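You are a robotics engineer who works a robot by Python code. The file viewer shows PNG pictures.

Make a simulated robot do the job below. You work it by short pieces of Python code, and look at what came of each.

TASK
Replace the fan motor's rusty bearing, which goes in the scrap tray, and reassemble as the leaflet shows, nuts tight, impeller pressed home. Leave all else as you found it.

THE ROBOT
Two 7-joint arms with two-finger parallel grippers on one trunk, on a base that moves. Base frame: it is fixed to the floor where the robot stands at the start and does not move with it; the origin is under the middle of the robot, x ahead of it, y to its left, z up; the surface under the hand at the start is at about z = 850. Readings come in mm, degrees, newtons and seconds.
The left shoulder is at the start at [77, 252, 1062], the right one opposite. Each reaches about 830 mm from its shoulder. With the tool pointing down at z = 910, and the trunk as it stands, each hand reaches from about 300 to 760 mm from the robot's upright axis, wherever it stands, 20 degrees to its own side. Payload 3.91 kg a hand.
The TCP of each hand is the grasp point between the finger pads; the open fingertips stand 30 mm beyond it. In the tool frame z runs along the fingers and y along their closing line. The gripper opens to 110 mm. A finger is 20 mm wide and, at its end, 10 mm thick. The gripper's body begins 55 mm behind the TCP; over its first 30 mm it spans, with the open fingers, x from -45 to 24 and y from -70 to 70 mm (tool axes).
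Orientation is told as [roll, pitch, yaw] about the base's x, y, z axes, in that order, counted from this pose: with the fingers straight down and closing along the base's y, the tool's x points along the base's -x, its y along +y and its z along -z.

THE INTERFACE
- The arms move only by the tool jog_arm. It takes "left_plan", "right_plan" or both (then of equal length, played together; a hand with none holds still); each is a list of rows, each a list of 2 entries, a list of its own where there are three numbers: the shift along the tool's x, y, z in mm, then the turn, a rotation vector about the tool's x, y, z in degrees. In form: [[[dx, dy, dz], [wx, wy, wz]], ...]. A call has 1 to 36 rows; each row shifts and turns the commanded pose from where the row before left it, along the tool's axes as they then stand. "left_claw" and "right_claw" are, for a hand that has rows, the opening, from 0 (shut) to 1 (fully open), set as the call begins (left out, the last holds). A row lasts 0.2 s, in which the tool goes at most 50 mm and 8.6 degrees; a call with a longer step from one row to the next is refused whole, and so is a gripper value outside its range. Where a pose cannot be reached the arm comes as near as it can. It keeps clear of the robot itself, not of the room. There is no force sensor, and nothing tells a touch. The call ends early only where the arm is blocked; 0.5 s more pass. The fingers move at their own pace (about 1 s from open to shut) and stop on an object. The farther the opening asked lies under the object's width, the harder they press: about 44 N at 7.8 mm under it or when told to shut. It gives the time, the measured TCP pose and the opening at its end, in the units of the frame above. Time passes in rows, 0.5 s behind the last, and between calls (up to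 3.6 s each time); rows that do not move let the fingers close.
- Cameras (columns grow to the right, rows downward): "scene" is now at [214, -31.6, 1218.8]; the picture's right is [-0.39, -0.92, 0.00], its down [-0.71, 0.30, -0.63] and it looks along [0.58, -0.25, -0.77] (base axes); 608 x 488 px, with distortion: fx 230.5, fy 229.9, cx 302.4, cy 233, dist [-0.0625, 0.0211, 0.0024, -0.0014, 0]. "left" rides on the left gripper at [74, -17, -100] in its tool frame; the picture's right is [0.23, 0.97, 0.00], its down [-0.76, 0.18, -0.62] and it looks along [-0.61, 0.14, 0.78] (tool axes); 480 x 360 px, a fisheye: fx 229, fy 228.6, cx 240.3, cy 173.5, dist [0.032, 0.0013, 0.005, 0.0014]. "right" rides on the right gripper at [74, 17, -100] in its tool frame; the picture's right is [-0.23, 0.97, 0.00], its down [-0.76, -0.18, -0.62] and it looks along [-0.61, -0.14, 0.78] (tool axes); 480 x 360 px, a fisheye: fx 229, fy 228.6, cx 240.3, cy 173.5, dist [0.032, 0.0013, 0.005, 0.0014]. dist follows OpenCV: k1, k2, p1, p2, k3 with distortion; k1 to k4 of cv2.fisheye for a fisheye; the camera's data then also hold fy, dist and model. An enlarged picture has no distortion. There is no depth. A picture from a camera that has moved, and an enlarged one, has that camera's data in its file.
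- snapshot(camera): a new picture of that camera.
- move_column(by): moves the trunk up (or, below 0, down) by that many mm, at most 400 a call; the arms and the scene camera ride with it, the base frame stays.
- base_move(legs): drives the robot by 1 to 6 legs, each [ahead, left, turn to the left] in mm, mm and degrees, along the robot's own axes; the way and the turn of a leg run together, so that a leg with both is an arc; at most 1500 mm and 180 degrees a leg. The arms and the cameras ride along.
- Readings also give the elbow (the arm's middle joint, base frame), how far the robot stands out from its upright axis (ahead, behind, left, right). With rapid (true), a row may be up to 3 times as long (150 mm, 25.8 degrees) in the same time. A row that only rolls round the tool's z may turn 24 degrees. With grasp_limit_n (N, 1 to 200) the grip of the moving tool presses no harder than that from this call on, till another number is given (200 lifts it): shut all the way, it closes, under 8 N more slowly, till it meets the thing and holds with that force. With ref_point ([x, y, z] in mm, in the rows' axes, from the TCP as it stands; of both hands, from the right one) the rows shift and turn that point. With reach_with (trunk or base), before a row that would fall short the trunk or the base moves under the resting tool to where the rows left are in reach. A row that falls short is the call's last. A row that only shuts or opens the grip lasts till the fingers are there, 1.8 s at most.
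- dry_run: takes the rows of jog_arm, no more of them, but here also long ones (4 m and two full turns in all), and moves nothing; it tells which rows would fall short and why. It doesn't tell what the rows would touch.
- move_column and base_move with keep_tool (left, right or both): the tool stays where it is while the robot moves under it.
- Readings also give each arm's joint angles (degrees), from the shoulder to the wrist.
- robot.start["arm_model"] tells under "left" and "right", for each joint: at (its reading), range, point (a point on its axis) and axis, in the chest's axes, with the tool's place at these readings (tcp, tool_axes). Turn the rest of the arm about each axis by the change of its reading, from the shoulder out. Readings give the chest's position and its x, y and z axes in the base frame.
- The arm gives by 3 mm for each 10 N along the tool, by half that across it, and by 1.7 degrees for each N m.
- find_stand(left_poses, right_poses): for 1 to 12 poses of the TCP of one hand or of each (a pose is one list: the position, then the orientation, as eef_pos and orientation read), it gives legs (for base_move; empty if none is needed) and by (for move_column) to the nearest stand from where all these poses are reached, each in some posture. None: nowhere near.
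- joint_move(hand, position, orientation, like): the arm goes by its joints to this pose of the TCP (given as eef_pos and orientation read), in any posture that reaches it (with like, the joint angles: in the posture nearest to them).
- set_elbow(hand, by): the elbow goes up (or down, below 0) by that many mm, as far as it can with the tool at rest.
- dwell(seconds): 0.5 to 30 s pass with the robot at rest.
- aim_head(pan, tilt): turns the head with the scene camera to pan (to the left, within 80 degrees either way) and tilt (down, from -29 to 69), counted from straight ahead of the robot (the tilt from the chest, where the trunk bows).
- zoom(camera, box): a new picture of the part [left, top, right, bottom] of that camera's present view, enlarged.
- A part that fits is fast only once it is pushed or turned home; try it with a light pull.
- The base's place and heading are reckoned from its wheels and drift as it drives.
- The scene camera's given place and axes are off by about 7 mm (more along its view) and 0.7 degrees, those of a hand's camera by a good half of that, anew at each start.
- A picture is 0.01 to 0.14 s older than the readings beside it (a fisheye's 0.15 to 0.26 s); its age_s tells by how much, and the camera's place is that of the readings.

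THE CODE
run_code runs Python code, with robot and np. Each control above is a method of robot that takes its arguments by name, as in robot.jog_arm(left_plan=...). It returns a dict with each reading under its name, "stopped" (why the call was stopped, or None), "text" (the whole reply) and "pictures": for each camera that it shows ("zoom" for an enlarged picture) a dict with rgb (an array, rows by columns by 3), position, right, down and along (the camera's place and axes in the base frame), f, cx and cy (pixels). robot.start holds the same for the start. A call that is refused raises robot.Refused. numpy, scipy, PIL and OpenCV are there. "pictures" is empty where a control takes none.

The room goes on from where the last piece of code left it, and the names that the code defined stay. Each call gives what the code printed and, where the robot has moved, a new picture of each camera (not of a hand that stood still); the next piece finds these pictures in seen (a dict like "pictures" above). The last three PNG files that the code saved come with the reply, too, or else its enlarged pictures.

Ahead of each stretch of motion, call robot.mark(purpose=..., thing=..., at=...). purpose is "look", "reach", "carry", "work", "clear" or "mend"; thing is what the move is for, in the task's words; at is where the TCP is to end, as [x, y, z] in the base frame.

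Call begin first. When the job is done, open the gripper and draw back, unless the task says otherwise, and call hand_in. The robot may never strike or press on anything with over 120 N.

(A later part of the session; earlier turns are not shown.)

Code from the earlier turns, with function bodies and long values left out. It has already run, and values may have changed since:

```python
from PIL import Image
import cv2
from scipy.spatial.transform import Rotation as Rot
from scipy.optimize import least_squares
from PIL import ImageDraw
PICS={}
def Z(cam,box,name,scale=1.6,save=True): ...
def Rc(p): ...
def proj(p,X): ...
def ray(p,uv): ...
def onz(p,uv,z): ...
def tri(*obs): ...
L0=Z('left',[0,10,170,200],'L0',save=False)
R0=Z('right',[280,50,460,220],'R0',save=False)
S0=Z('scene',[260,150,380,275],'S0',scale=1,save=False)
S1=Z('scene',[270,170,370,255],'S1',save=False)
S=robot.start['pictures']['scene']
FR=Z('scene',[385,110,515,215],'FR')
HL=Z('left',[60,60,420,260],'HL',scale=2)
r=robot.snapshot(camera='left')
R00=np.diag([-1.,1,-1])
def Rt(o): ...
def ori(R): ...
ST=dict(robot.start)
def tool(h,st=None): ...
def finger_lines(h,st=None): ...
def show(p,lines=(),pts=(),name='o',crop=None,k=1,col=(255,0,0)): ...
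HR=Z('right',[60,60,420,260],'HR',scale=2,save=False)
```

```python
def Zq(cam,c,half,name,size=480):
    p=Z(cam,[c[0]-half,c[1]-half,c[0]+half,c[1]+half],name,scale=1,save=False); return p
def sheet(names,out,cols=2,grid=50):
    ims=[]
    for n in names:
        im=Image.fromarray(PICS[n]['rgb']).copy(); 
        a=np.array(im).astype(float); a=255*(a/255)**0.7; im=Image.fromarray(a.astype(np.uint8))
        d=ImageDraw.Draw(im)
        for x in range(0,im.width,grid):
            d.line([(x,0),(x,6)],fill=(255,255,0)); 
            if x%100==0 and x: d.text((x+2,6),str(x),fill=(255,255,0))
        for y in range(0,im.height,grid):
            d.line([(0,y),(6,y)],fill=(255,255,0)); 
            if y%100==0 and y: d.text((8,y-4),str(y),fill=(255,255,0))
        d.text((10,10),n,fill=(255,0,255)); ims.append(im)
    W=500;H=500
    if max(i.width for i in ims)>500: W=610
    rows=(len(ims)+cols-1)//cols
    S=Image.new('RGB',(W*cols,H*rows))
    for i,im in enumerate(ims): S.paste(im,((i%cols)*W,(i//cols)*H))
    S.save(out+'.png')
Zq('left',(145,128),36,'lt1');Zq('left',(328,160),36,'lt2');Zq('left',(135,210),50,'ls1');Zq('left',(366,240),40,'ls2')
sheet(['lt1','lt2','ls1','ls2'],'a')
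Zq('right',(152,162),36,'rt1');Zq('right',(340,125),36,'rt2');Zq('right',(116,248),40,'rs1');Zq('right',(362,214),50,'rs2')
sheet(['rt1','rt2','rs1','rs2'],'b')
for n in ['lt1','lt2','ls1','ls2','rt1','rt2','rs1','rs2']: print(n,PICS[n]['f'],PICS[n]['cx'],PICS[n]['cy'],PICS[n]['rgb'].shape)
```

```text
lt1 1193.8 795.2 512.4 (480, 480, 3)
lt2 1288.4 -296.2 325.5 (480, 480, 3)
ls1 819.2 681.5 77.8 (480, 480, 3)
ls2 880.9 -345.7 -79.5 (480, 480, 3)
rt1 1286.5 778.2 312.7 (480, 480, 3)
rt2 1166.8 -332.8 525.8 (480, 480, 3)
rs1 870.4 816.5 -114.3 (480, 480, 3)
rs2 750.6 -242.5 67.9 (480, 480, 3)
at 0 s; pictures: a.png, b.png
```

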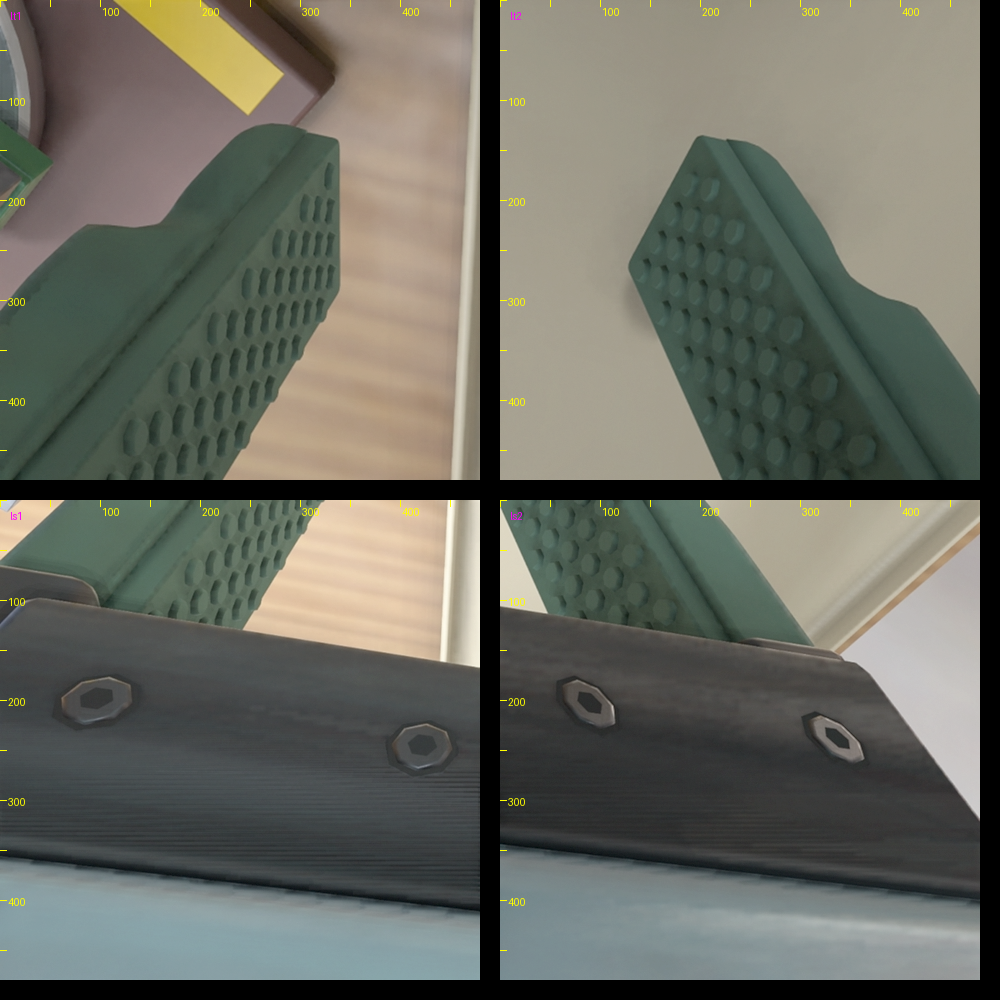

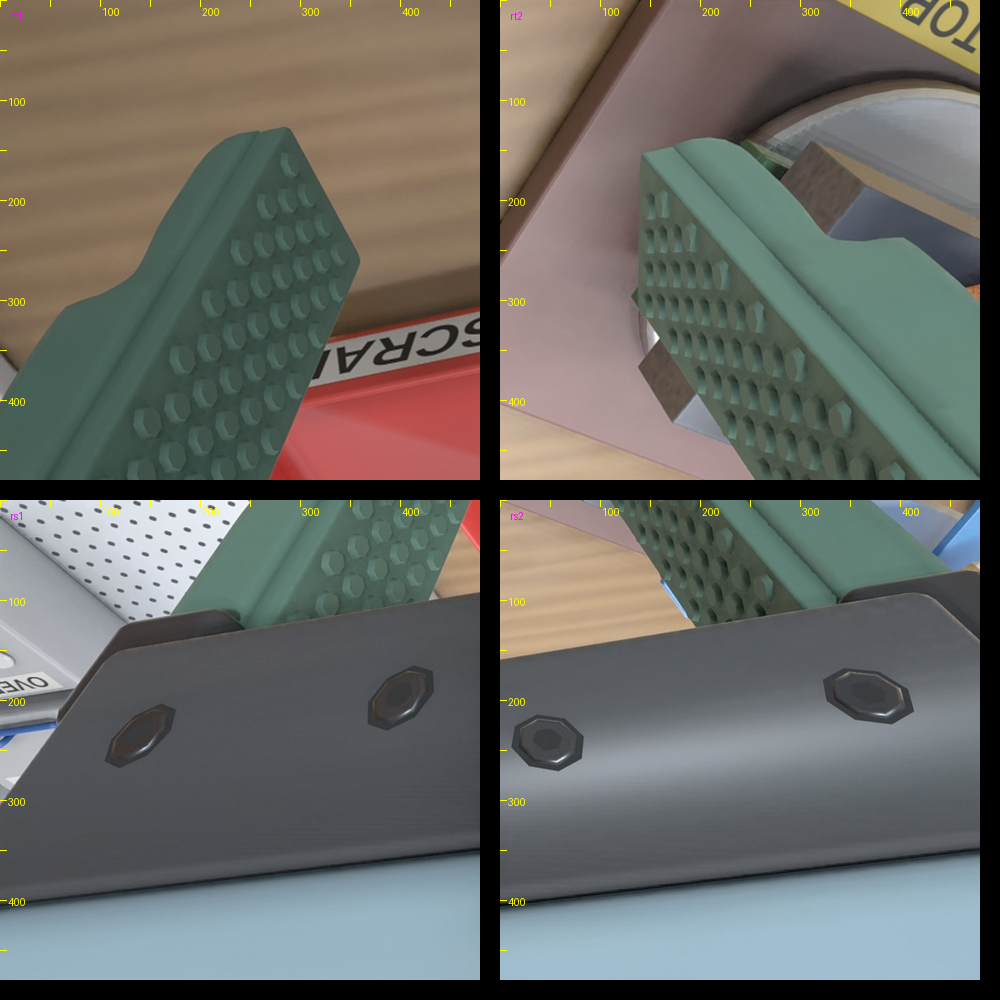

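```python
def Zw(cam,X,half,name,pic=None):
    pic=pic or robot.snapshot(camera=cam)['pictures'][cam]
    return Zq(cam,proj(pic,X),half,name)
Zw('scene',[465,-80,868],28,'s_a');Zw('scene',[384,-194,868],28,'s_b');Zw('left',[384,-194,868],30,'l_b');Zw('right',[384,-194,868],30,'r_b')
sheet(['s_a','s_b','l_b','r_b'],'a')
Zw('right',[465,-80,868],30,'r_a');Zw('left',[487,-134,975],30,'l_n');Zq('scene',(478,174),40,'s_rt');Zq('scene',(146,245),40,'s_lt')
sheet(['r_a','l_n','s_rt','s_lt'],'b')
Zq('scene',(482,143),48,'s_rs');Zq('scene',(170,207),65,'s_ls');Zq('right',(50,190),40,'r_pe');Zq('scene',(490,190),40,'s_pe')
sheet(['s_rs','s_ls','r_pe','s_pe'],'c')
```

```text
Traceback (most recent call last):
  File "code9", line 5, in <module>
    Zw('scene',[465,-80,868],28,'s_a');Zw('scene',[384,-194,868],28,'s_b');Zw('left',[384,-194,868],30,'l_b');Zw('right',[384,-194,868],30,'r_b')
                                                                           ~~^^^^^^^^^^^^^^^^^^^^^^^^^^^^^^^^
  File "code9", line 4, in Zw
    return Zq(cam,proj(pic,X),half,name)
  File "code8", line 3, in Zq
    p=Z(cam,[c[0]-half,c[1]-half,c[0]+half,c[1]+half],name,scale=1,save=False); return p
  File "code5", line 8, in Z
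    r=robot.zoom(camera=cam,box=[float(b) for b in box]); p=dict(r['pictures']['zoom'])
Refused: -3.946382260225846 is not a number from 0 to 360
at 0 s; pictures: 031_zoom.png, 033_zoom.png
```

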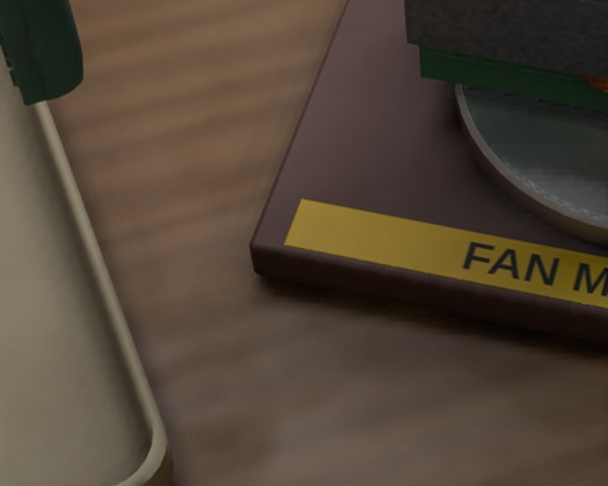

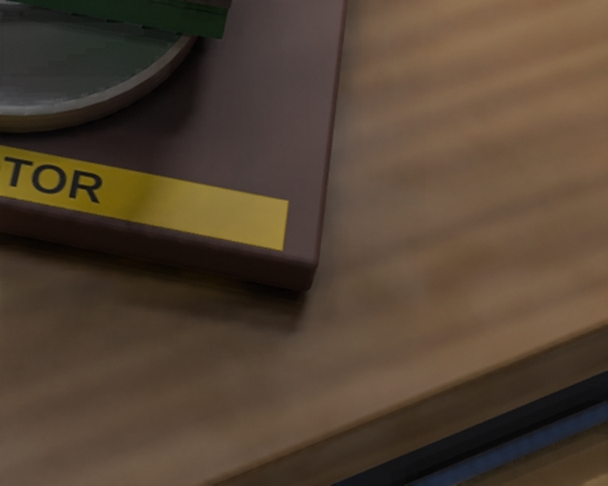

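```python
def Zq(cam,c,half,name):
    W,H=(608,488) if cam=='scene' else (480,360)
    x=min(max(c[0],half),W-half); y=min(max(c[1],half),H-half)
    return Z(cam,[x-half,y-half,x+half,y+half],name,scale=1,save=False)
Zw('left',[384,-194,868],24,'l_b');Zw('right',[384,-194,868],30,'r_b')
sheet(['s_a','s_b','l_b','r_b'],'a')
Zw('right',[465,-80,868],30,'r_a');Zw('left',[487,-134,975],30,'l_n');Zq('scene',(478,174),30,'s_rt');Zq('scene',(146,245),30,'s_lt')
sheet(['r_a','l_n','s_rt','s_lt'],'b')
Zq('scene',(482,143),38,'s_rs');Zq('scene',(170,207),55,'s_ls');Zq('right',(50,190),40,'r_pe');Zq('scene',(490,190),30,'s_pe')
sheet(['s_rs','s_ls','r_pe','s_pe'],'c')
```

```text
at 0 s; pictures: a.png, b.png, c.png
```

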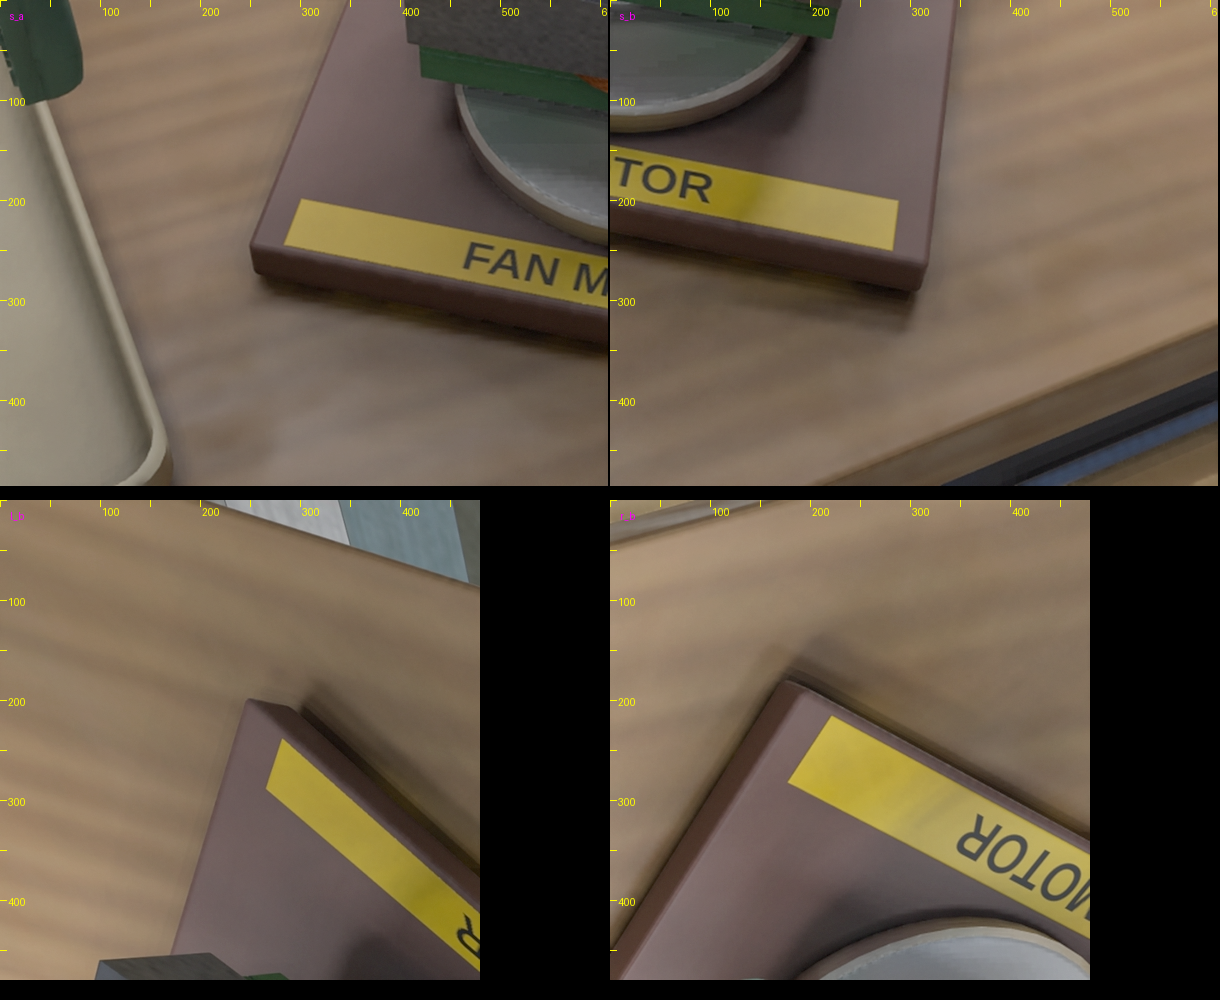

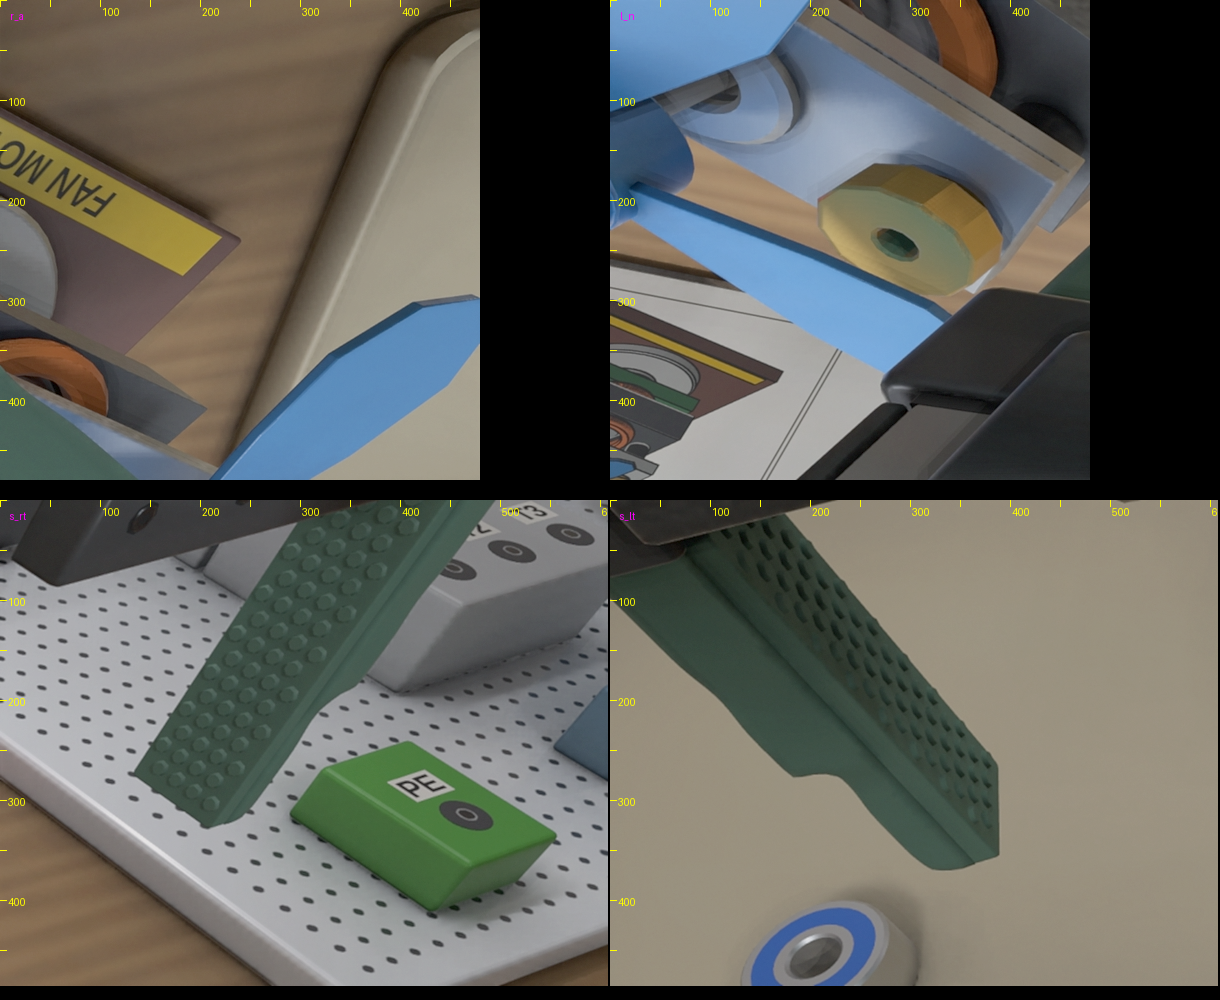

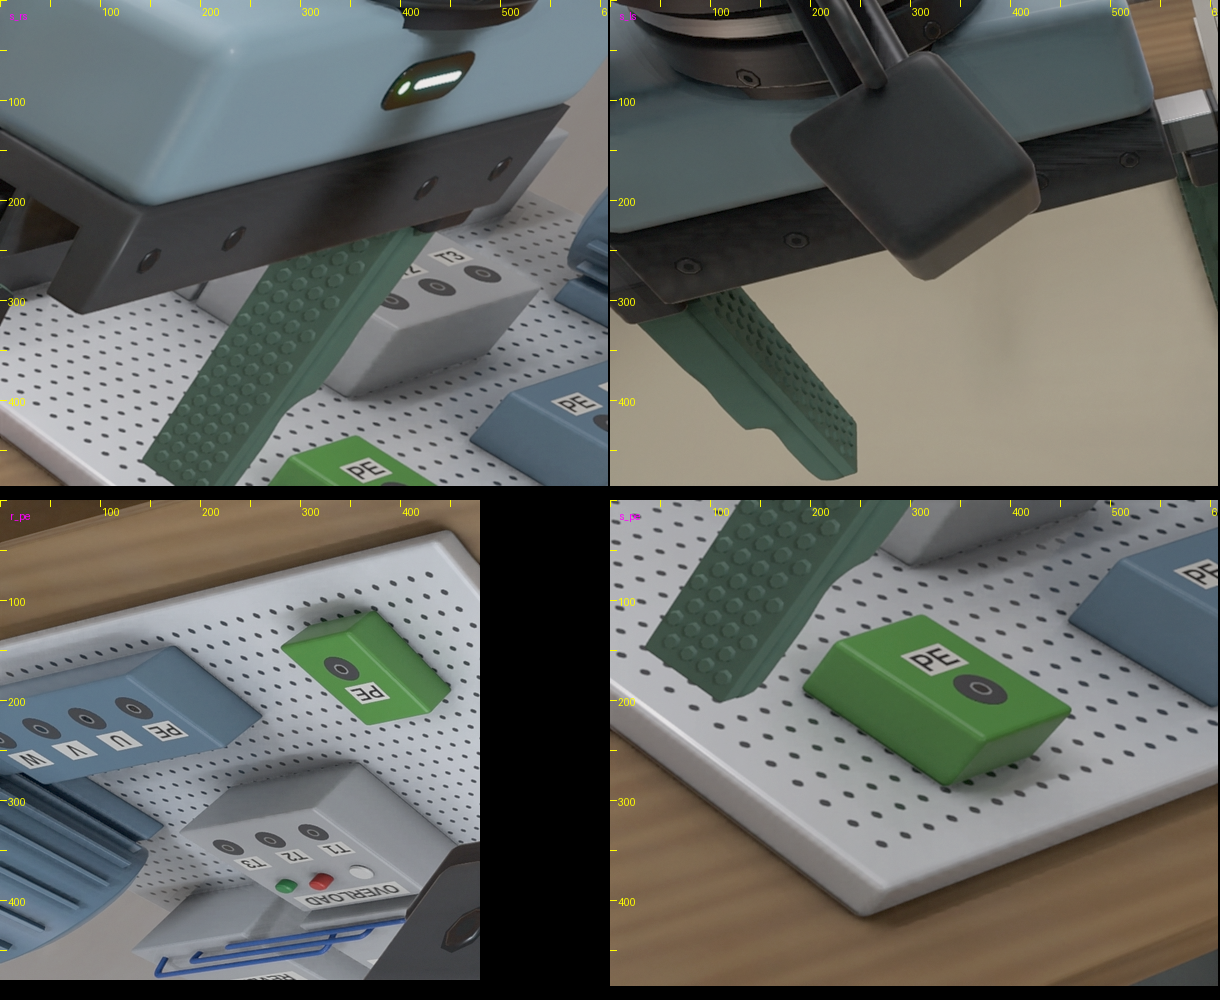

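```python
for n,p in PICS.items(): p.setdefault('st',ST)
OBS=[]  # (picname, uv, point name, sigma px)
def ob(n,**kw):
    for k,uv in kw.items(): OBS.append((n,np.array(uv[:2],float),k,uv[2] if len(uv)>2 else 1.2))
ob('lt1',Lt_mp=(339,139,2),Lt_mm=(339,290,3),labNL=(283,74),labFL=(248,114))
ob('lt2',Lt_pp=(199,134,2),Lt_pm=(127,267,2))
ob('rt1',Rt_mp=(289,126,2),Rt_mm=(361,261,2)); ob('rt2',Rt_pp=(141,154,2),Rt_pm=(137,305,4))
ob('ls1',Ls_mb=(97,198),Ls_ma=(422,245)); ob('ls2',Ls_pa=(88,203),Ls_pb=(337,238))
ob('rs1',Rs_mb=(139,235),Rs_ma=(400,196)); ob('rs2',Rs_pa=(47,240),Rs_pb=(366,194))
ob('s_rs',Rs_pb=(149,261,2),Rs_pa=(234,238,2),Rs_ma=(427,188,2),Rs_mb=(501,168,2),T3=(482,274),T2=(437,287))
ob('s_ls',Ls_pb=(78,266),Ls_pa=(186,240),Ls_mb=(520,160))
ob('s_rt',Rt_mm=(133,274,2),Rt_mp=(205,327,2)); ob('s_lt',Lt_pm=(388,264,3),Lt_pp=(389,355,2))
ob('s_a',labNL=(284,245),labFL=(301,199)); ob('r_a',labNL=(222,237),labFL=(183,275))
ob('s_b',labNR=(282,250),labFR=(288,201)); ob('l_b',labNR=(283,239),labFR=(266,289)); ob('r_b',labNR=(222,216),labFR=(178,282))
ob('s_pe',PE=(371,188),peg=(272,344)); ob('r_pe',PE=(341,169),T3=(228,347),T2=(270,340),peg=(429,75))
ob('S1',nutL=(260,171,2)); ob('l_n',nutL=(285,241,1.5))
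CAL={c:np.zeros(6) for c in('scene','left','right')}
def cor(p,cal=None):
    c=(cal or CAL)[p['cam']]; R=Rc(p); q=dict(p)
    q['position']=p['position']+R.T@c[:3]
    R2=Rot.from_rotvec(np.radians(c[3:])).as_matrix().T@R
    q['right'],q['down'],q['along']=R2
    return q
G0=np.array([22,24,44,-60,10,0,30.])  # screw x,a,b,z ; tip x, dy, z
def toolpt(k,g,st):
    h='left' if k[0]=='L' else 'right'; t,R=tool(h,st); s=1 if k[3]=='p' else -1
    if k[1]=='s': q=[g[0],s*(g[1] if k[4]=='a' else g[2]),g[3]]
    else: q=[g[4]*(1 if k[4]=='p' else -1),s*(st[h+'_opening']/2+g[5]),g[6]]
    return t+R@np.array(q)
istool=lambda k:k[:3] in('Ls_','Rs_','Lt_','Rt_')
WP={}
def BA(verbose=True,posesig=(0.4,0.08)):
    global CAL,G,WP,DP
    names=sorted({o[2] for o in OBS if not istool(o[2])})
    X0=[]
    for k in names:
        X0.append(WP[k] if k in WP else tri(*[(cor(PICS[o[0]]),o[1]) for o in OBS if o[2]==k])[0])
    cams=['scene','left','right']
    # per-view pose noise (camera pose as read)
    views=sorted({(PICS[o[0]]['cam'],tuple(np.round(PICS[o[0]]['position'],1))) for o in OBS})
    vi=[views.index((PICS[o[0]]['cam'],tuple(np.round(PICS[o[0]]['position'],1)))) for o in OBS]
    nv=len(views)
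    def unpack(x):
        cal={c:x[6*i:6*i+6] for i,c in enumerate(cams)}; g=x[18:25]; dv=x[25:25+6*nv].reshape(-1,6); W=dict(zip(names,x[25+6*nv:].reshape(-1,3))); return cal,g,dv,W
    def res(x,raw=False):
        cal,g,dv,W=unpack(x); r=[]; cache={}
        for o,v in zip(OBS,vi):
            p=PICS[o[0]]
            tl=istool(o[2]); own=tl and p['cam']!='scene' and p['cam'][0].upper()==o[2][0]
            key=(o[0],own)
            if key not in cache: cache[key]=cor(p,{p['cam']:cal[p['cam']]+(0 if own else dv[v])})
            X=toolpt(o[2],g,p['st']) if tl else W[o[2]]
            r.append((proj(cache[key],X)-o[1])/(1 if raw else o[3]))
        if raw: return np.array(r)
        r=list(np.ravel(r))
        r+=list(cal['scene']/[5,5,7,.5,.5,.5])+list(cal['left']/[2.5,2.5,3.5,.3,.3,.3])+list(cal['right']/[2.5,2.5,3.5,.3,.3,.3])
        r+=list((g-G0)/[10,10,10,10,1,1,.5])
        r+=list((dv/([posesig[0]]*3+[posesig[1]]*3)).ravel())
        z=[W[k][2] for k in W if k.startswith('lab')]; r+=list((np.array(z)-np.mean(z))/.2)
        return np.array(r)
    x0=np.r_[CAL['scene'],CAL['left'],CAL['right'],G0,np.zeros(6*nv),np.ravel(X0)]
    s=least_squares(res,x0,loss='soft_l1',f_scale=2)
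    CAL,G,dv,WP=unpack(s.x); DP=dict(zip(views,dv))
    sd=np.sqrt(np.diag(np.linalg.inv(s.jac.T@s.jac))); cs,gs,_,Ws=unpack(sd)
    if verbose:
        for c in cams: print(c,CAL[c],'+-',cs[c])
        print('G',G,gs)
        for k in WP: print(k,WP[k],Ws[k])
        rr=res(s.x,True); print('rms',np.sqrt((rr**2).mean()))
        for o,e in zip(OBS,rr):
            if np.linalg.norm(e)>2.5*o[3]: print('  bad',o[0],o[2],e)
BA()
```

```text
scene [ 1.72  2.66 -7.93 -0.04  0.36 -0.25] +- [0.75 1.01 0.78 0.18 0.12 0.09]
left [-1.32  2.14  0.73 -0.01  0.14  0.04] +- [0.18 0.5  0.65 0.16 0.08 0.06]
right [-2.51  2.22  5.03 -0.01  0.06  0.21] +- [0.16 0.49 0.65 0.16 0.08 0.06]
G [ 23.58  25.24  46.   -64.32   9.7    0.98  30.04] [0.35 0.09 0.15 0.65 0.1  0.24 0.49]
PE [ 426.5  -651.28  883.64] [2.44 6.6  3.94]
T2 [ 517.02 -777.91  896.88] [ 7.74 17.9   8.22]
T3 [ 518.09 -810.77  895.6 ] [ 9.85 23.92 10.46]
labFL [474.47 -85.87 863.05] [0.8  0.27 1.02]
labFR [ 390.41 -202.6   863.06] [0.64 0.38 0.99]
labNL [464.07 -78.4  863.06] [0.78 0.27 1.02]
labNR [ 379.98 -195.01  863.06] [0.63 0.36 0.99]
nutL [ 496.45 -141.17  966.23] [1.08 0.72 1.16]
peg [ 398.51 -592.85  862.81] [1.49 3.97 2.85]
rms 0.6108057123280737
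at 0 s; pictures: none, as the robot has not moved
```

```python
def frame():
    global C,U,V,ANG
    d=(WP['labNL']-WP['labNR'])+(WP['labFL']-WP['labFR']); d[2]=0; U=d/np.linalg.norm(d); V=np.array([U[1],-U[0],0]); ANG=np.degrees(np.arctan2(U[1],U[0]))
    m=(WP['labNL']+WP['labNR'])/2; m[2]=0
    C=m+V*((WP['nutL']-m)@V); print(C,ANG,(WP['nutL']-m)@U,(WP['nutL']-m)@V)
frame()
def M(u,v,z): return C+U*u+V*v+np.array([0,0,z])
def toM(X): return np.array([(X-C)@U,(X-C)@V,X[2]])
def onv(p,uv,v=0):
    d=ray(p,uv); t=(v-(p['position']-C)@V)/(d@V); return toM(p['position']+t*d)
def onu(p,uv,u=0):
    d=ray(p,uv); t=(u-(p['position']-C)@U)/(d@U); return toM(p['position']+t*d)
s1=cor(S1); l0=cor(L0); r0=cor(R0); s0=cor(S0)
print('hub top',onv(s1,(478,40)),onv(s1,(408,38)),onv(s1,(548,44)), 'hub sides',onv(s1,(392,70)),onv(s1,(564,75)))
print('nut sides',onv(s1,(196,172)),onv(s1,(326,175)))
print('plate FL top',toM(tri((s1,(176,291)),(cor(PICS['l_n']),(456,172)))[0]))
print('plate FL bot',toM(tri((s1,(177,326)),(cor(PICS['l_n']),(473,160)))[0]))
print('stator FL top',toM(tri((s1,(173,432)),(cor(PICS['r_a']),(207,408)))[0]))
print('stator FR top',toM(tri((s1,(691,521)),(cor(PICS['l_b']),(100,461)),(cor(PICS['rt2']),(365,187)))[0]))
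print('stator FR bot',toM(tri((s1,(678,596)),(cor(PICS['l_b']),(211,453)),(cor(PICS['rt2']),(313,142)))[0]))
print('green FL bot',toM(tri((s1,(193,545)),(cor(PICS['lt1']),(52,162)))[0]))
print('base',[toM(onz(s0,uv,863)) for uv in [(104,388),(421,447),(444,254)]])
Sc=cor(dict(S,cam='scene'))
for n,uv in dict(trayFR=(258,276),trayBL=(38,203),leafL=(245,193),leafR=(390,165),edge1=(0,432),edge2=(300,312),edge3=(600,182)).items(): print(n,onz(Sc,uv,850))
T1=Z('scene',[0,150,270,390],'T1')
T2=Z('scene',[290,185,340,250],'T2')
```

```text
[ 473.13 -173.54    0.  ] 54.222588520801445 39.889289825461056 62.993708797141835
hub top [   0.41    0.   1003.35] [  12.72    0.   1001.66] [ -11.74   -0.   1004.61] hub sides [ 15.33   0.   994.4 ] [-15.1    0.   998.71]
nut sides [ 52.62   0.   964.11] [ 27.14   0.   968.32]
plate FL top [ 51.77 -20.31 949.97]
plate FL bot [ 51.77 -20.34 942.86]
stator FL top [ 51.59 -27.9  920.92]
stator FR top [-51.58 -27.65 920.82]
stator FR bot [-51.7  -27.79 897.82]
green FL bot [ 51.63 -19.54 876.44]
base [array([ 78.12, -66.54, 863.  ]), array([-79.07, -64.59, 863.  ]), array([-79.87,  65.96, 863.  ])]
trayFR [425.18 -37.84 850.  ]
trayBL [823.49 406.01 850.  ]
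leafL [658.74 -70.92 850.  ]
leafR [ 623.83 -479.    850.  ]
edge1 [338.87 313.43 850.  ]
edge2 [334.4  -82.95 850.  ]
edge3 [ 344.23 -989.19  850.  ]
at 0 s; pictures: T1.png, T2.png
```

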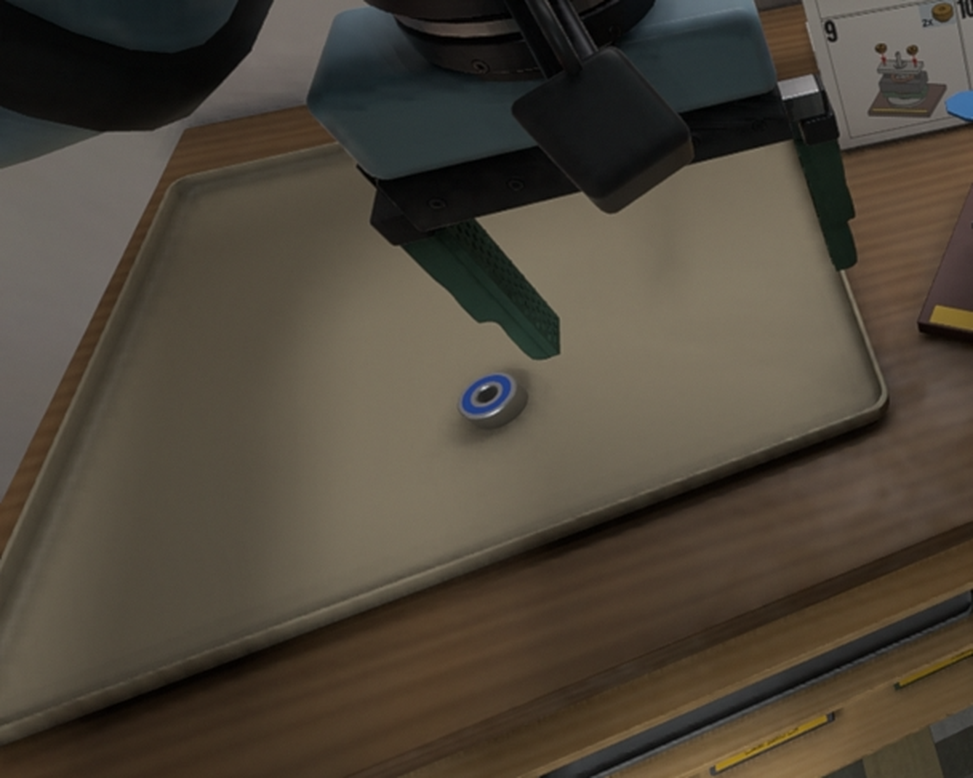

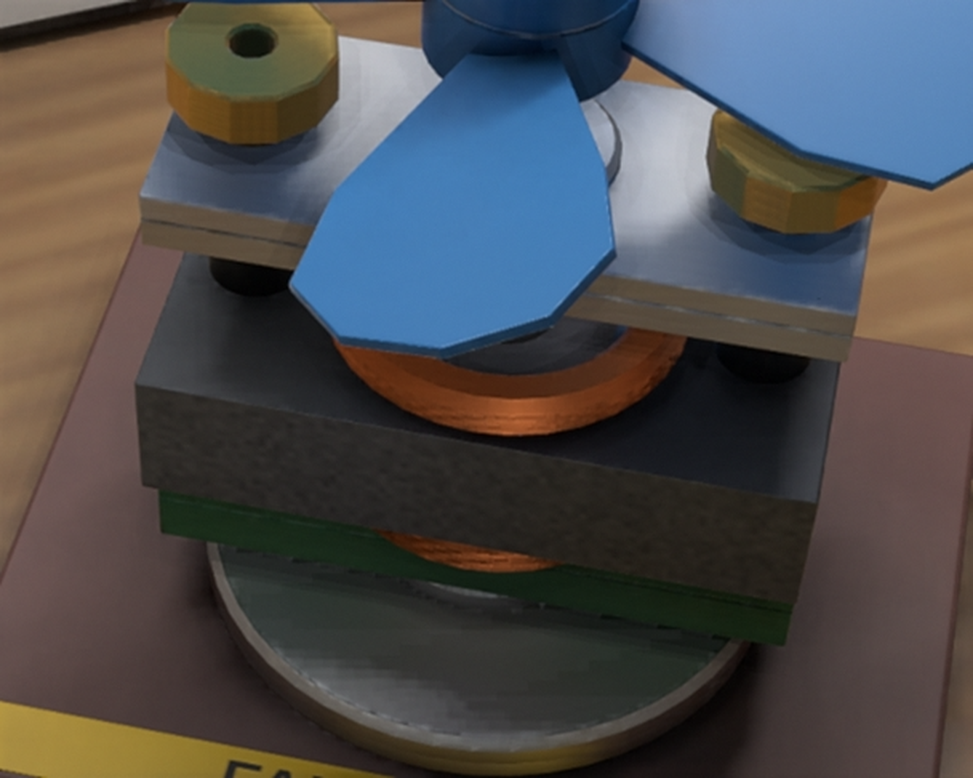

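```python
def ontool(p,uv,h,x):
    t,R=tool(h,p['st']); d=R.T@ray(p,uv); o=R.T@(p['position']-t); return o+d*(x-o[0])/d[0]
q=cor(PICS['lt1'])
for uv in [(305,129),(270,125),(240,133),(160,224),(90,226),(0,305)]: print(ontool(q,uv,'left',9.7))
q=cor(PICS['s_lt'])
for uv in [(335,369),(240,282),(184,276),(108,195),(0,100)]: print('s',ontool(q,uv,'left',9.7))
# blades
print('front blade',toM(tri((s1,(290,356)),(l0,(353,596)))[0]),tri((s1,(290,356)),(l0,(353,596)))[1])
print('front blade',toM(tri((s1,(536,334)),(l0,(183,521)))[0]),tri((s1,(536,334)),(l0,(183,521)))[1])
print('seam',onv(s1,(470,168),-15), 'root',onv(s1,(430,182),-14),onv(s1,(512,218),-12), 'top edge',onv(s1,(474,103),-15))
def pose_err(h,pos,R,st=None):
    t,R0=tool(h,st); return R0.T@(np.array(pos)-t), Rot.from_matrix(R0.T@R).as_rotvec(degrees=True)
def dry(h,poses):
    t,R0=tool(h); rows=[]
    for pos,o in poses:
        R=Rt(o); rows.append([list(map(float,R0.T@(np.array(pos)-t))),list(map(float,Rot.from_matrix(R0.T@R).as_rotvec(degrees=True)))]); t,R0=np.array(pos,float),R
    r=robot.dry_run(**{h+'_plan':rows}); return r
r=dry('right',[([473,-173,1070],[0,0,54]),([473,-173,1020],[0,0,54]),([473,-173,900],[0,0,54]),([473,-173,1070],[0,0,54]),([650,60,1070],[0,0,54]),([650,60,890],[0,0,54]),([525,172,890],[0,0,54]),([470,20,890],[0,0,54]),([580,-470,920],[0,0,0])])
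print(r)
```

```text
[  9.7  -59.91  30.74]
[  9.7  -63.41  29.85]
[  9.7  -65.38  26.28]
[  9.7  -64.77   3.66]
[  9.7  -69.75   0.81]
[  9.7  -70.15 -14.26]
s [ 9.7  63.37 29.18]
s [ 9.7  64.58  4.87]
s [ 9.7  69.7   0.59]
s [  9.7   69.2  -18.12]
s [  9.7   70.36 -38.33]
front blade [ 20.18 -57.22 977.97] [0.53 0.53]
front blade [-19.86 -53.31 987.6 ] [0. 0.]
seam [ -1.93 -15.   987.62] root [  5.12 -14.   982.3 ] [ -9.81 -12.   975.32] top edge [  -1.75  -15.   1001.59]
{'stopped': None, 'text': 'right hand would fall short: row 5, 6, 7, 8, 9 (row 5: joint 2 at its end (1 is at the shoulder); short by 264.0 mm and 0.0 degrees; another posture of the arm reaches the last pose; with reach_with the robot looks for a place from which the rows are in reach)', 'right hand would fall short': 'row 5, 6, 7, 8, 9 (row 5: joint 2 at its end (1 is at the shoulder); short by 264.0 mm and 0.0 degrees; another posture of the arm reaches the last pose; with reach_with the robot looks for a place from which the rows are in reach)', 'pictures': {}}
at 0 s; pictures: scene
```

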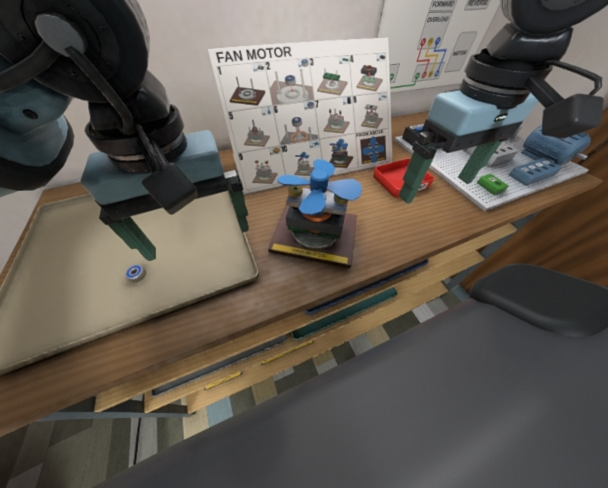

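```python
def D(h,poses):
    print(h,poses[-1],'->',dry(h,poses)['text'][:330])
for y in (54,-36,-126):
    D('left',[([473,-173,1070],[0,0,y]),([473,-173,1020],[0,0,y]),([473,-173,900],[0,0,y]),([473,-173,1070],[0,0,y]),([650,60,1070],[0,0,y]),([650,60,890],[0,0,y]),([525,172,890],[0,0,y]),([470,20,890],[0,0,y])])
D('left',[([473,-173,1070],[0,0,0]),([570,-450,1000],[0,0,0]),([570,-450,920],[0,0,0])])
for p in ([480,20,890],[560,20,890],[525,172,890],[640,30,890]):
    D('right',[([473,-173,1070],[0,0,54]),([p[0],p[1],1070],[0,0,54]),(p,[0,0,54])])
D('right',[([473,-173,1070],[0,0,54]),([473,-173,900],[0,0,54]),([473,-173,1070],[0,0,54]),([580,-470,1000],[0,0,0]),([580,-470,900],[0,0,0])])
print(robot.find_stand(left_poses=[[473,-173,1080,0,0,54],[473,-173,900,0,0,54],[650,200,890,0,0,54],[570,-450,920,0,0,0]]))
print(robot.find_stand(right_poses=[[473,-173,1080,0,0,54],[473,-173,900,0,0,54],[525,172,890,0,0,54],[650,60,890,0,0,54],[570,-450,920,0,0,0]]))
```

```text
left ([470, 20, 890], [0, 0, 54]) -> left hand would fall short: row 1, 2, 3, 4, 5 (row 1: the arm would meet the robot's body; short by 56.0 mm and 15.0 degrees; another posture of the arm reaches the last pose; with reach_with the robot looks for a place from which the rows are in reach)
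left ([470, 20, 890], [0, 0, -36]) -> left hand would fall short: row 1, 2, 3, 4, 5, 6 (row 1: the arm would meet the robot's body; short by 56.0 mm and 9.0 degrees; another posture of the arm reaches the last pose; with reach_with the robot looks for a place from which the rows are in reach)
left ([470, 20, 890], [0, 0, -126]) -> left hand would fall short: row 1, 2, 3, 4, 5, 6, 7, 8 (row 1: joint 6, 7 at its end (1 is at the shoulder); short by 82.0 mm and 49.0 degrees; another posture of the arm reaches the last pose; with reach_with the robot looks for a place from which the rows are in reach)
left ([570, -450, 920], [0, 0, 0]) -> left hand would fall short: row 1, 2, 3 (row 1: the arm would meet the robot's body; short by 56.0 mm and 0.0 degrees; no clear posture reaches the last pose from here; it does with the base 0.0 mm ahead and -450.0 to the left; with reach_with the robot looks for a place from which the rows are in reach)
right ([480, 20, 890], [0, 0, 54]) -> right hand would fall short: row 2, 3 (row 2: joint 2 at its end (1 is at the shoulder); short by 160.0 mm and 0.0 degrees; the last pose is in reach with the trunk moved by 100.0 mm; with reach_with the robot looks for a place from which the rows are in reach)
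right ([560, 20, 890], [0, 0, 54]) -> right hand would fall short: row 2, 3 (row 2: joint 2 at its end (1 is at the shoulder); short by 181.0 mm and 0.0 degrees; another posture of the arm reaches the last pose; with reach_with the robot looks for a place from which the rows are in reach)
right ([525, 172, 890], [0, 0, 54]) -> right hand would fall short: row 2, 3 (row 2: joint 2 at its end (1 is at the shoulder); short by 317.0 mm and 0.0 degrees; no clear posture reaches the last pose from here; it does with the base 71.0 mm ahead and 71.0 to the left and the trunk moved by 150.0; with reach_with the robot looks for a place from which the rows are i
right ([640, 30, 890], [0, 0, 54]) -> right hand would fall short: row 2, 3 (row 2: joint 2 at its end (1 is at the shoulder); short by 232.0 mm and 0.0 degrees; another posture of the arm reaches the last pose; with reach_with the robot looks for a place from which the rows are in reach)
right ([580, -470, 900], [0, 0, 0]) -> every row is in reach
{'stopped': None, 'text': 'legs: [[75.0, -300.0, 0.0], [0.0, 0.0, -15.0]]\nby: 0.0', 'legs': [[75.0, -300.0, 0.0], [0.0, 0.0, -15.0]], 'by': 0.0, 'pictures': {}}
{'stopped': None, 'text': 'legs: [[0.0, 0.0, 30.0]]\nby: 0.0', 'legs': [[0.0, 0.0, 30.0]], 'by': 0.0, 'pictures': {}}
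at 0 s; pictures: scene
```

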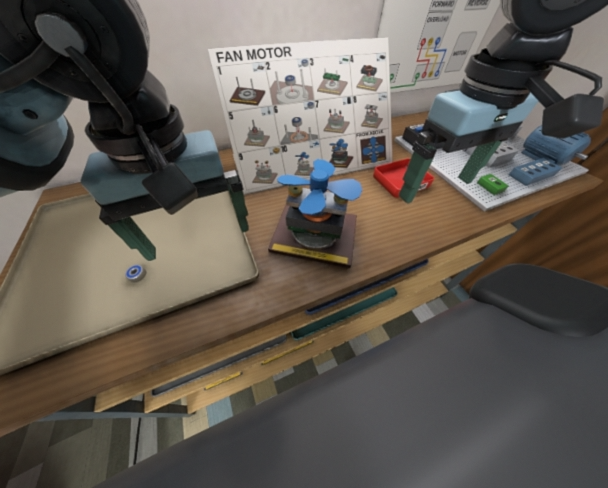

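```python
AM=robot.start['arm_model']
def fk(h,q,chest=None,full=False):
    m=AM[h]; R=np.eye(3); t=np.zeros(3); pts=[]
    for i in range(7):
        a=np.array(m['axis'][i]); a=a/np.linalg.norm(a); p=np.array(m['point'][i])
        pts.append(R@p+t)
        Ri=Rot.from_rotvec(a*np.radians(q[i]-m['at'][i])).as_matrix()
        t=t+R@(p-Ri@p); R=R@Ri
    P=R@np.array(m['tcp'])+t; Rr=R@np.array(m['tool_axes']).T
    cp,ca=chest or (np.array(ST['chest position']),np.array(ST['chest axes']).T)
    if full: return cp+ca@P,ca@Rr,[cp+ca@x for x in pts]
    return cp+ca@P,ca@Rr
for h in('left','right'):
    P,R,pts=fk(h,ST[h+'_joint angles'],full=True); print(P,ori(R)); print(np.array(pts))
def ik(h,pos,R,q0,chest=None,w=0.02):
    lo,hi=np.array(AM[h]['range']).T
    def f(q):
        P,Rr=fk(h,q,chest); return np.r_[P-pos,Rot.from_matrix(Rr@R.T).as_rotvec(degrees=True)*3,w*(q-q0)]
    s=least_squares(f,np.clip(q0,lo+.1,hi-.1),bounds=(lo,hi)); return s.x,np.linalg.norm(s.fun[:6])
for dy in (150,200,250):
  for y in (54,-36):
    D('left',[([473,-173+dy,1080],[0,0,y]),([473,-173+dy,900],[0,0,y]),([473,-173+dy,1080],[0,0,y]),([650,60+dy,1050],[0,0,y]),([650,60+dy,890],[0,0,y]),([525,172+dy,890],[0,0,y]),([470,20+dy,890],[0,0,y])])
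  D('right',[([473,-173+dy,1080],[0,0,54]),([473,-173+dy,900],[0,0,54])])
```

```text
[ 430.42   21.53 1011.14] [-0.02  0.08 -0.09]
[[  76.31  181.5  1062.53]
 [  76.31  251.5  1062.53]
 [ 171.89  278.52 1072.76]
 [ 401.62  314.01 1106.58]
 [ 430.99  221.5  1140.38]
 [ 430.74   21.6  1201.16]
 [ 430.7    21.58 1146.15]]
[ 374.17 -323.23 1035.03] [ 0.04 -0.    0.01]
[[  76.31 -182.5  1062.53]
 [  76.31 -252.5  1062.53]
 [  86.6  -335.42 1117.12]
 [ 138.74 -521.27 1251.08]
 [ 226.97 -468.66 1254.35]
 [ 374.19 -323.34 1225.05]
 [ 374.24 -323.31 1170.03]]
left ([470, 170, 890], [0, 0, 54]) -> every row is in reach
left ([470, 170, 890], [0, 0, -36]) -> left hand would fall short: row 4, 5, 6 (row 4: joint 7 at its end (1 is at the shoulder); short by 55.0 mm and 0.0 degrees; another posture of the arm reaches the last pose; with reach_with the robot looks for a place from which the rows are in reach)
right ([473, -23, 900], [0, 0, 54]) -> right hand would fall short: row 1, 2 (row 1: joint 2 at its end (1 is at the shoulder); short by 106.0 mm and 18.0 degrees; the last pose is in reach with the trunk moved by 100.0 mm; with reach_with the robot looks for a place from which the rows are in reach)
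left ([470, 220, 890], [0, 0, 54]) -> every row is in reach
left ([470, 220, 890], [0, 0, -36]) -> left hand would fall short: row 4, 5, 6 (row 4: joint 6, 7 at its end (1 is at the shoulder); short by 74.0 mm and 0.0 degrees; another posture of the arm reaches the last pose; with reach_with the robot looks for a place from which the rows are in reach)
right ([473, 27, 900], [0, 0, 54]) -> right hand would fall short: row 1, 2 (row 1: joint 2 at its end (1 is at the shoulder); short by 153.0 mm and 22.0 degrees; the last pose is in reach with the trunk moved by 100.0 mm; with reach_with the robot looks for a place from which the rows are in reach)
left ([470, 270, 890], [0, 0, 54]) -> every row is in reach
left ([470, 270, 890], [0, 0, -36]) -> left hand would fall short: row 4, 5, 6, 7 (row 4: joint 6, 7 at its end (1 is at the shoulder); short by 98.0 mm and 0.0 degrees; another posture of the arm reaches the last pose; with reach_with the robot looks for a place from which the rows are in reach)
right ([473, 77, 900], [0, 0, 54]) -> right hand would fall short: row 1, 2 (row 1: joint 2 at its end (1 is at the shoulder); short by 201.0 mm and 26.0 degrees; the last pose is in reach with the trunk moved by 100.0 mm; with reach_with the robot looks for a place from which the rows are in reach)
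at 0 s; pictures: scene
```

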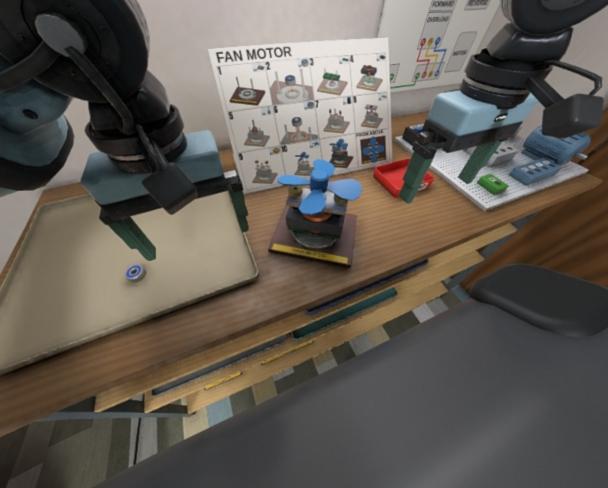

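```python
rng=np.random.default_rng(0)
def postures(h,pos,o,n=60,chest=None):
    lo,hi=np.array(AM[h]['range']).T; out=[]
    for i in range(n):
        q,e=ik(h,np.array(pos,float),Rt(o),rng.uniform(lo,hi),chest,w=0.001)
        if e<0.5:
            P,R,pts=fk(h,q,chest,True); out.append((min(np.min(q-lo),np.min(hi-q)),q,pts[3]))
    out.sort(key=lambda a:-a[0]); return out
for pos,o in [([473,0,1030],[0,0,54]),([473,0,900],[0,0,54]),([375,-323,1034],[0,0,0])]:
    print(pos,o)
    for m,q,e in postures('right',pos,o)[:9]: print('  %.0f'%m,q.round(0),e.round(0))
for pos,o in [([496,32,985],[0,0,54]),([450,-32,985],[0,0,54]),([473,0,1080],[0,0,54])]:
    q,e=ik('left',np.array(pos,float),Rt(o),np.array(ST['left_joint angles'])); print(q.round(0),e)
```

```text
[473, 0, 1030] [0, 0, 54]
  17 [ 142.   12.  -88.   90.  -70.   96. -155.] [ 388. -293. 1177.]
  16 [ 145.   12.  -92.   90.  -67.   93. -156.] [ 381. -293. 1192.]
  13 [ 157.   10. -107.   90.  124.  -82.   18.] [ 355. -284. 1245.]
  12 [ 136.   11.  -80.   90.  -76.  103. -153.] [ 398. -290. 1146.]
  8 [ 132.   11.  -75.   90.  100. -107.   28.] [ 403. -286. 1126.]
  5 [ 129.   10.  -71.   90.  -83.  110. -152.] [ 406. -280. 1110.]
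  3 [ 166.    7. -118.   90.  -44.   74. -169.] [ 327. -264. 1283.]
  3 [ 127.    9.  -68.   90.  -85.  112. -151.] [ 407. -277. 1101.]
  0 [ 125.    8.  -65.   90.   93. -115.   29.] [ 409. -272. 1089.]
[473, 0, 900] [0, 0, 54]
  29 [130.  13. -95.  97.  97. -86.  29.] [ 404. -300. 1105.]
  27 [ 143.   11. -109.   97.  109.  -73.   26.] [ 391. -287. 1169.]
  22 [ 148.    8. -116.   97.  115.  -67.   23.] [ 382. -275. 1197.]
  21 [ 127.   14.  -91.   97.  -85.   90. -151.] [ 406. -301. 1090.]
  21 [ 131.   13.  -95.   97.  -82.   86. -151.] [ 404. -300. 1109.]
  18 [ 140.   11. -107.   97.  -73.   76. -154.] [ 394. -291. 1157.]
  13 [ 115.   12.  -77.   97.   84. -102.   29.] [ 406. -295. 1027.]
  10 [ 155.    4. -124.   97.  -56.   60. -162.] [ 366. -254. 1229.]
  4 [ 161.   -0. -132.   97.  -46.   54. -168.] [ 349. -229. 1255.]
[375, -323, 1034] [0, 0, 0]
  18 [  25.  128.   23.  126.  -52.   78. -138.] [ 132. -508. 1271.]
  18 [ 19. 121.  32. 126. 124. -84.  46.] [ 145. -528. 1238.]
  18 [ 21. 123.  29. 126. 125. -82.  45.] [ 141. -523. 1247.]
  18 [ 21. 124.  28. 126. 125. -82.  45.] [ 140. -521. 1252.]
  18 [ 14. 118.  39. 126. 121. -88.  49.] [ 153. -538. 1219.]
  18 [ 23. 126.  25. 126. 126. -80.  43.] [ 136. -515. 1261.]
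  18 [  16.  120.   35.  126.  -58.   86. -132.] [ 149. -533. 1228.]
  17 [ -5. 111.  62. 126. 117. -98.  54.] [ 176. -553. 1170.]
  15 [  27.  132.   18.  126.  -50.   74. -141.] [ 126. -494. 1288.]
[128.  16. -78.  92. -84. 104. -49.] 0.00624642222460924
[129.   8. -78.  94. -83. 102. -39.] 0.007971637303274584
[138.  10. -75.  85. -75. 109. -46.] 0.006646685065972957
at 0 s; pictures: none, as the robot has not moved
```

```python
Rp=cor(dict(robot.start['pictures']['right'],cam='right'))
for uv in [(62,5),(80,45),(100,84)]: print(onz(Rp,uv,0))
for uv in [(450,275),(470,296)]: print('scene',onz(Sc,uv,0))
Z('scene',[400,150,608,330],'a'); Z('right',[20,0,300,150],'b',scale=2)
```

```text
[  -99.06 -1142.03     0.  ]
[  147.91 -1130.27     0.  ]
[  394.44 -1114.       0.  ]
scene [  474.33 -1137.57     0.  ]
scene [  322.08 -1144.02     0.  ]
at 0 s; pictures: a.png, b.png
```

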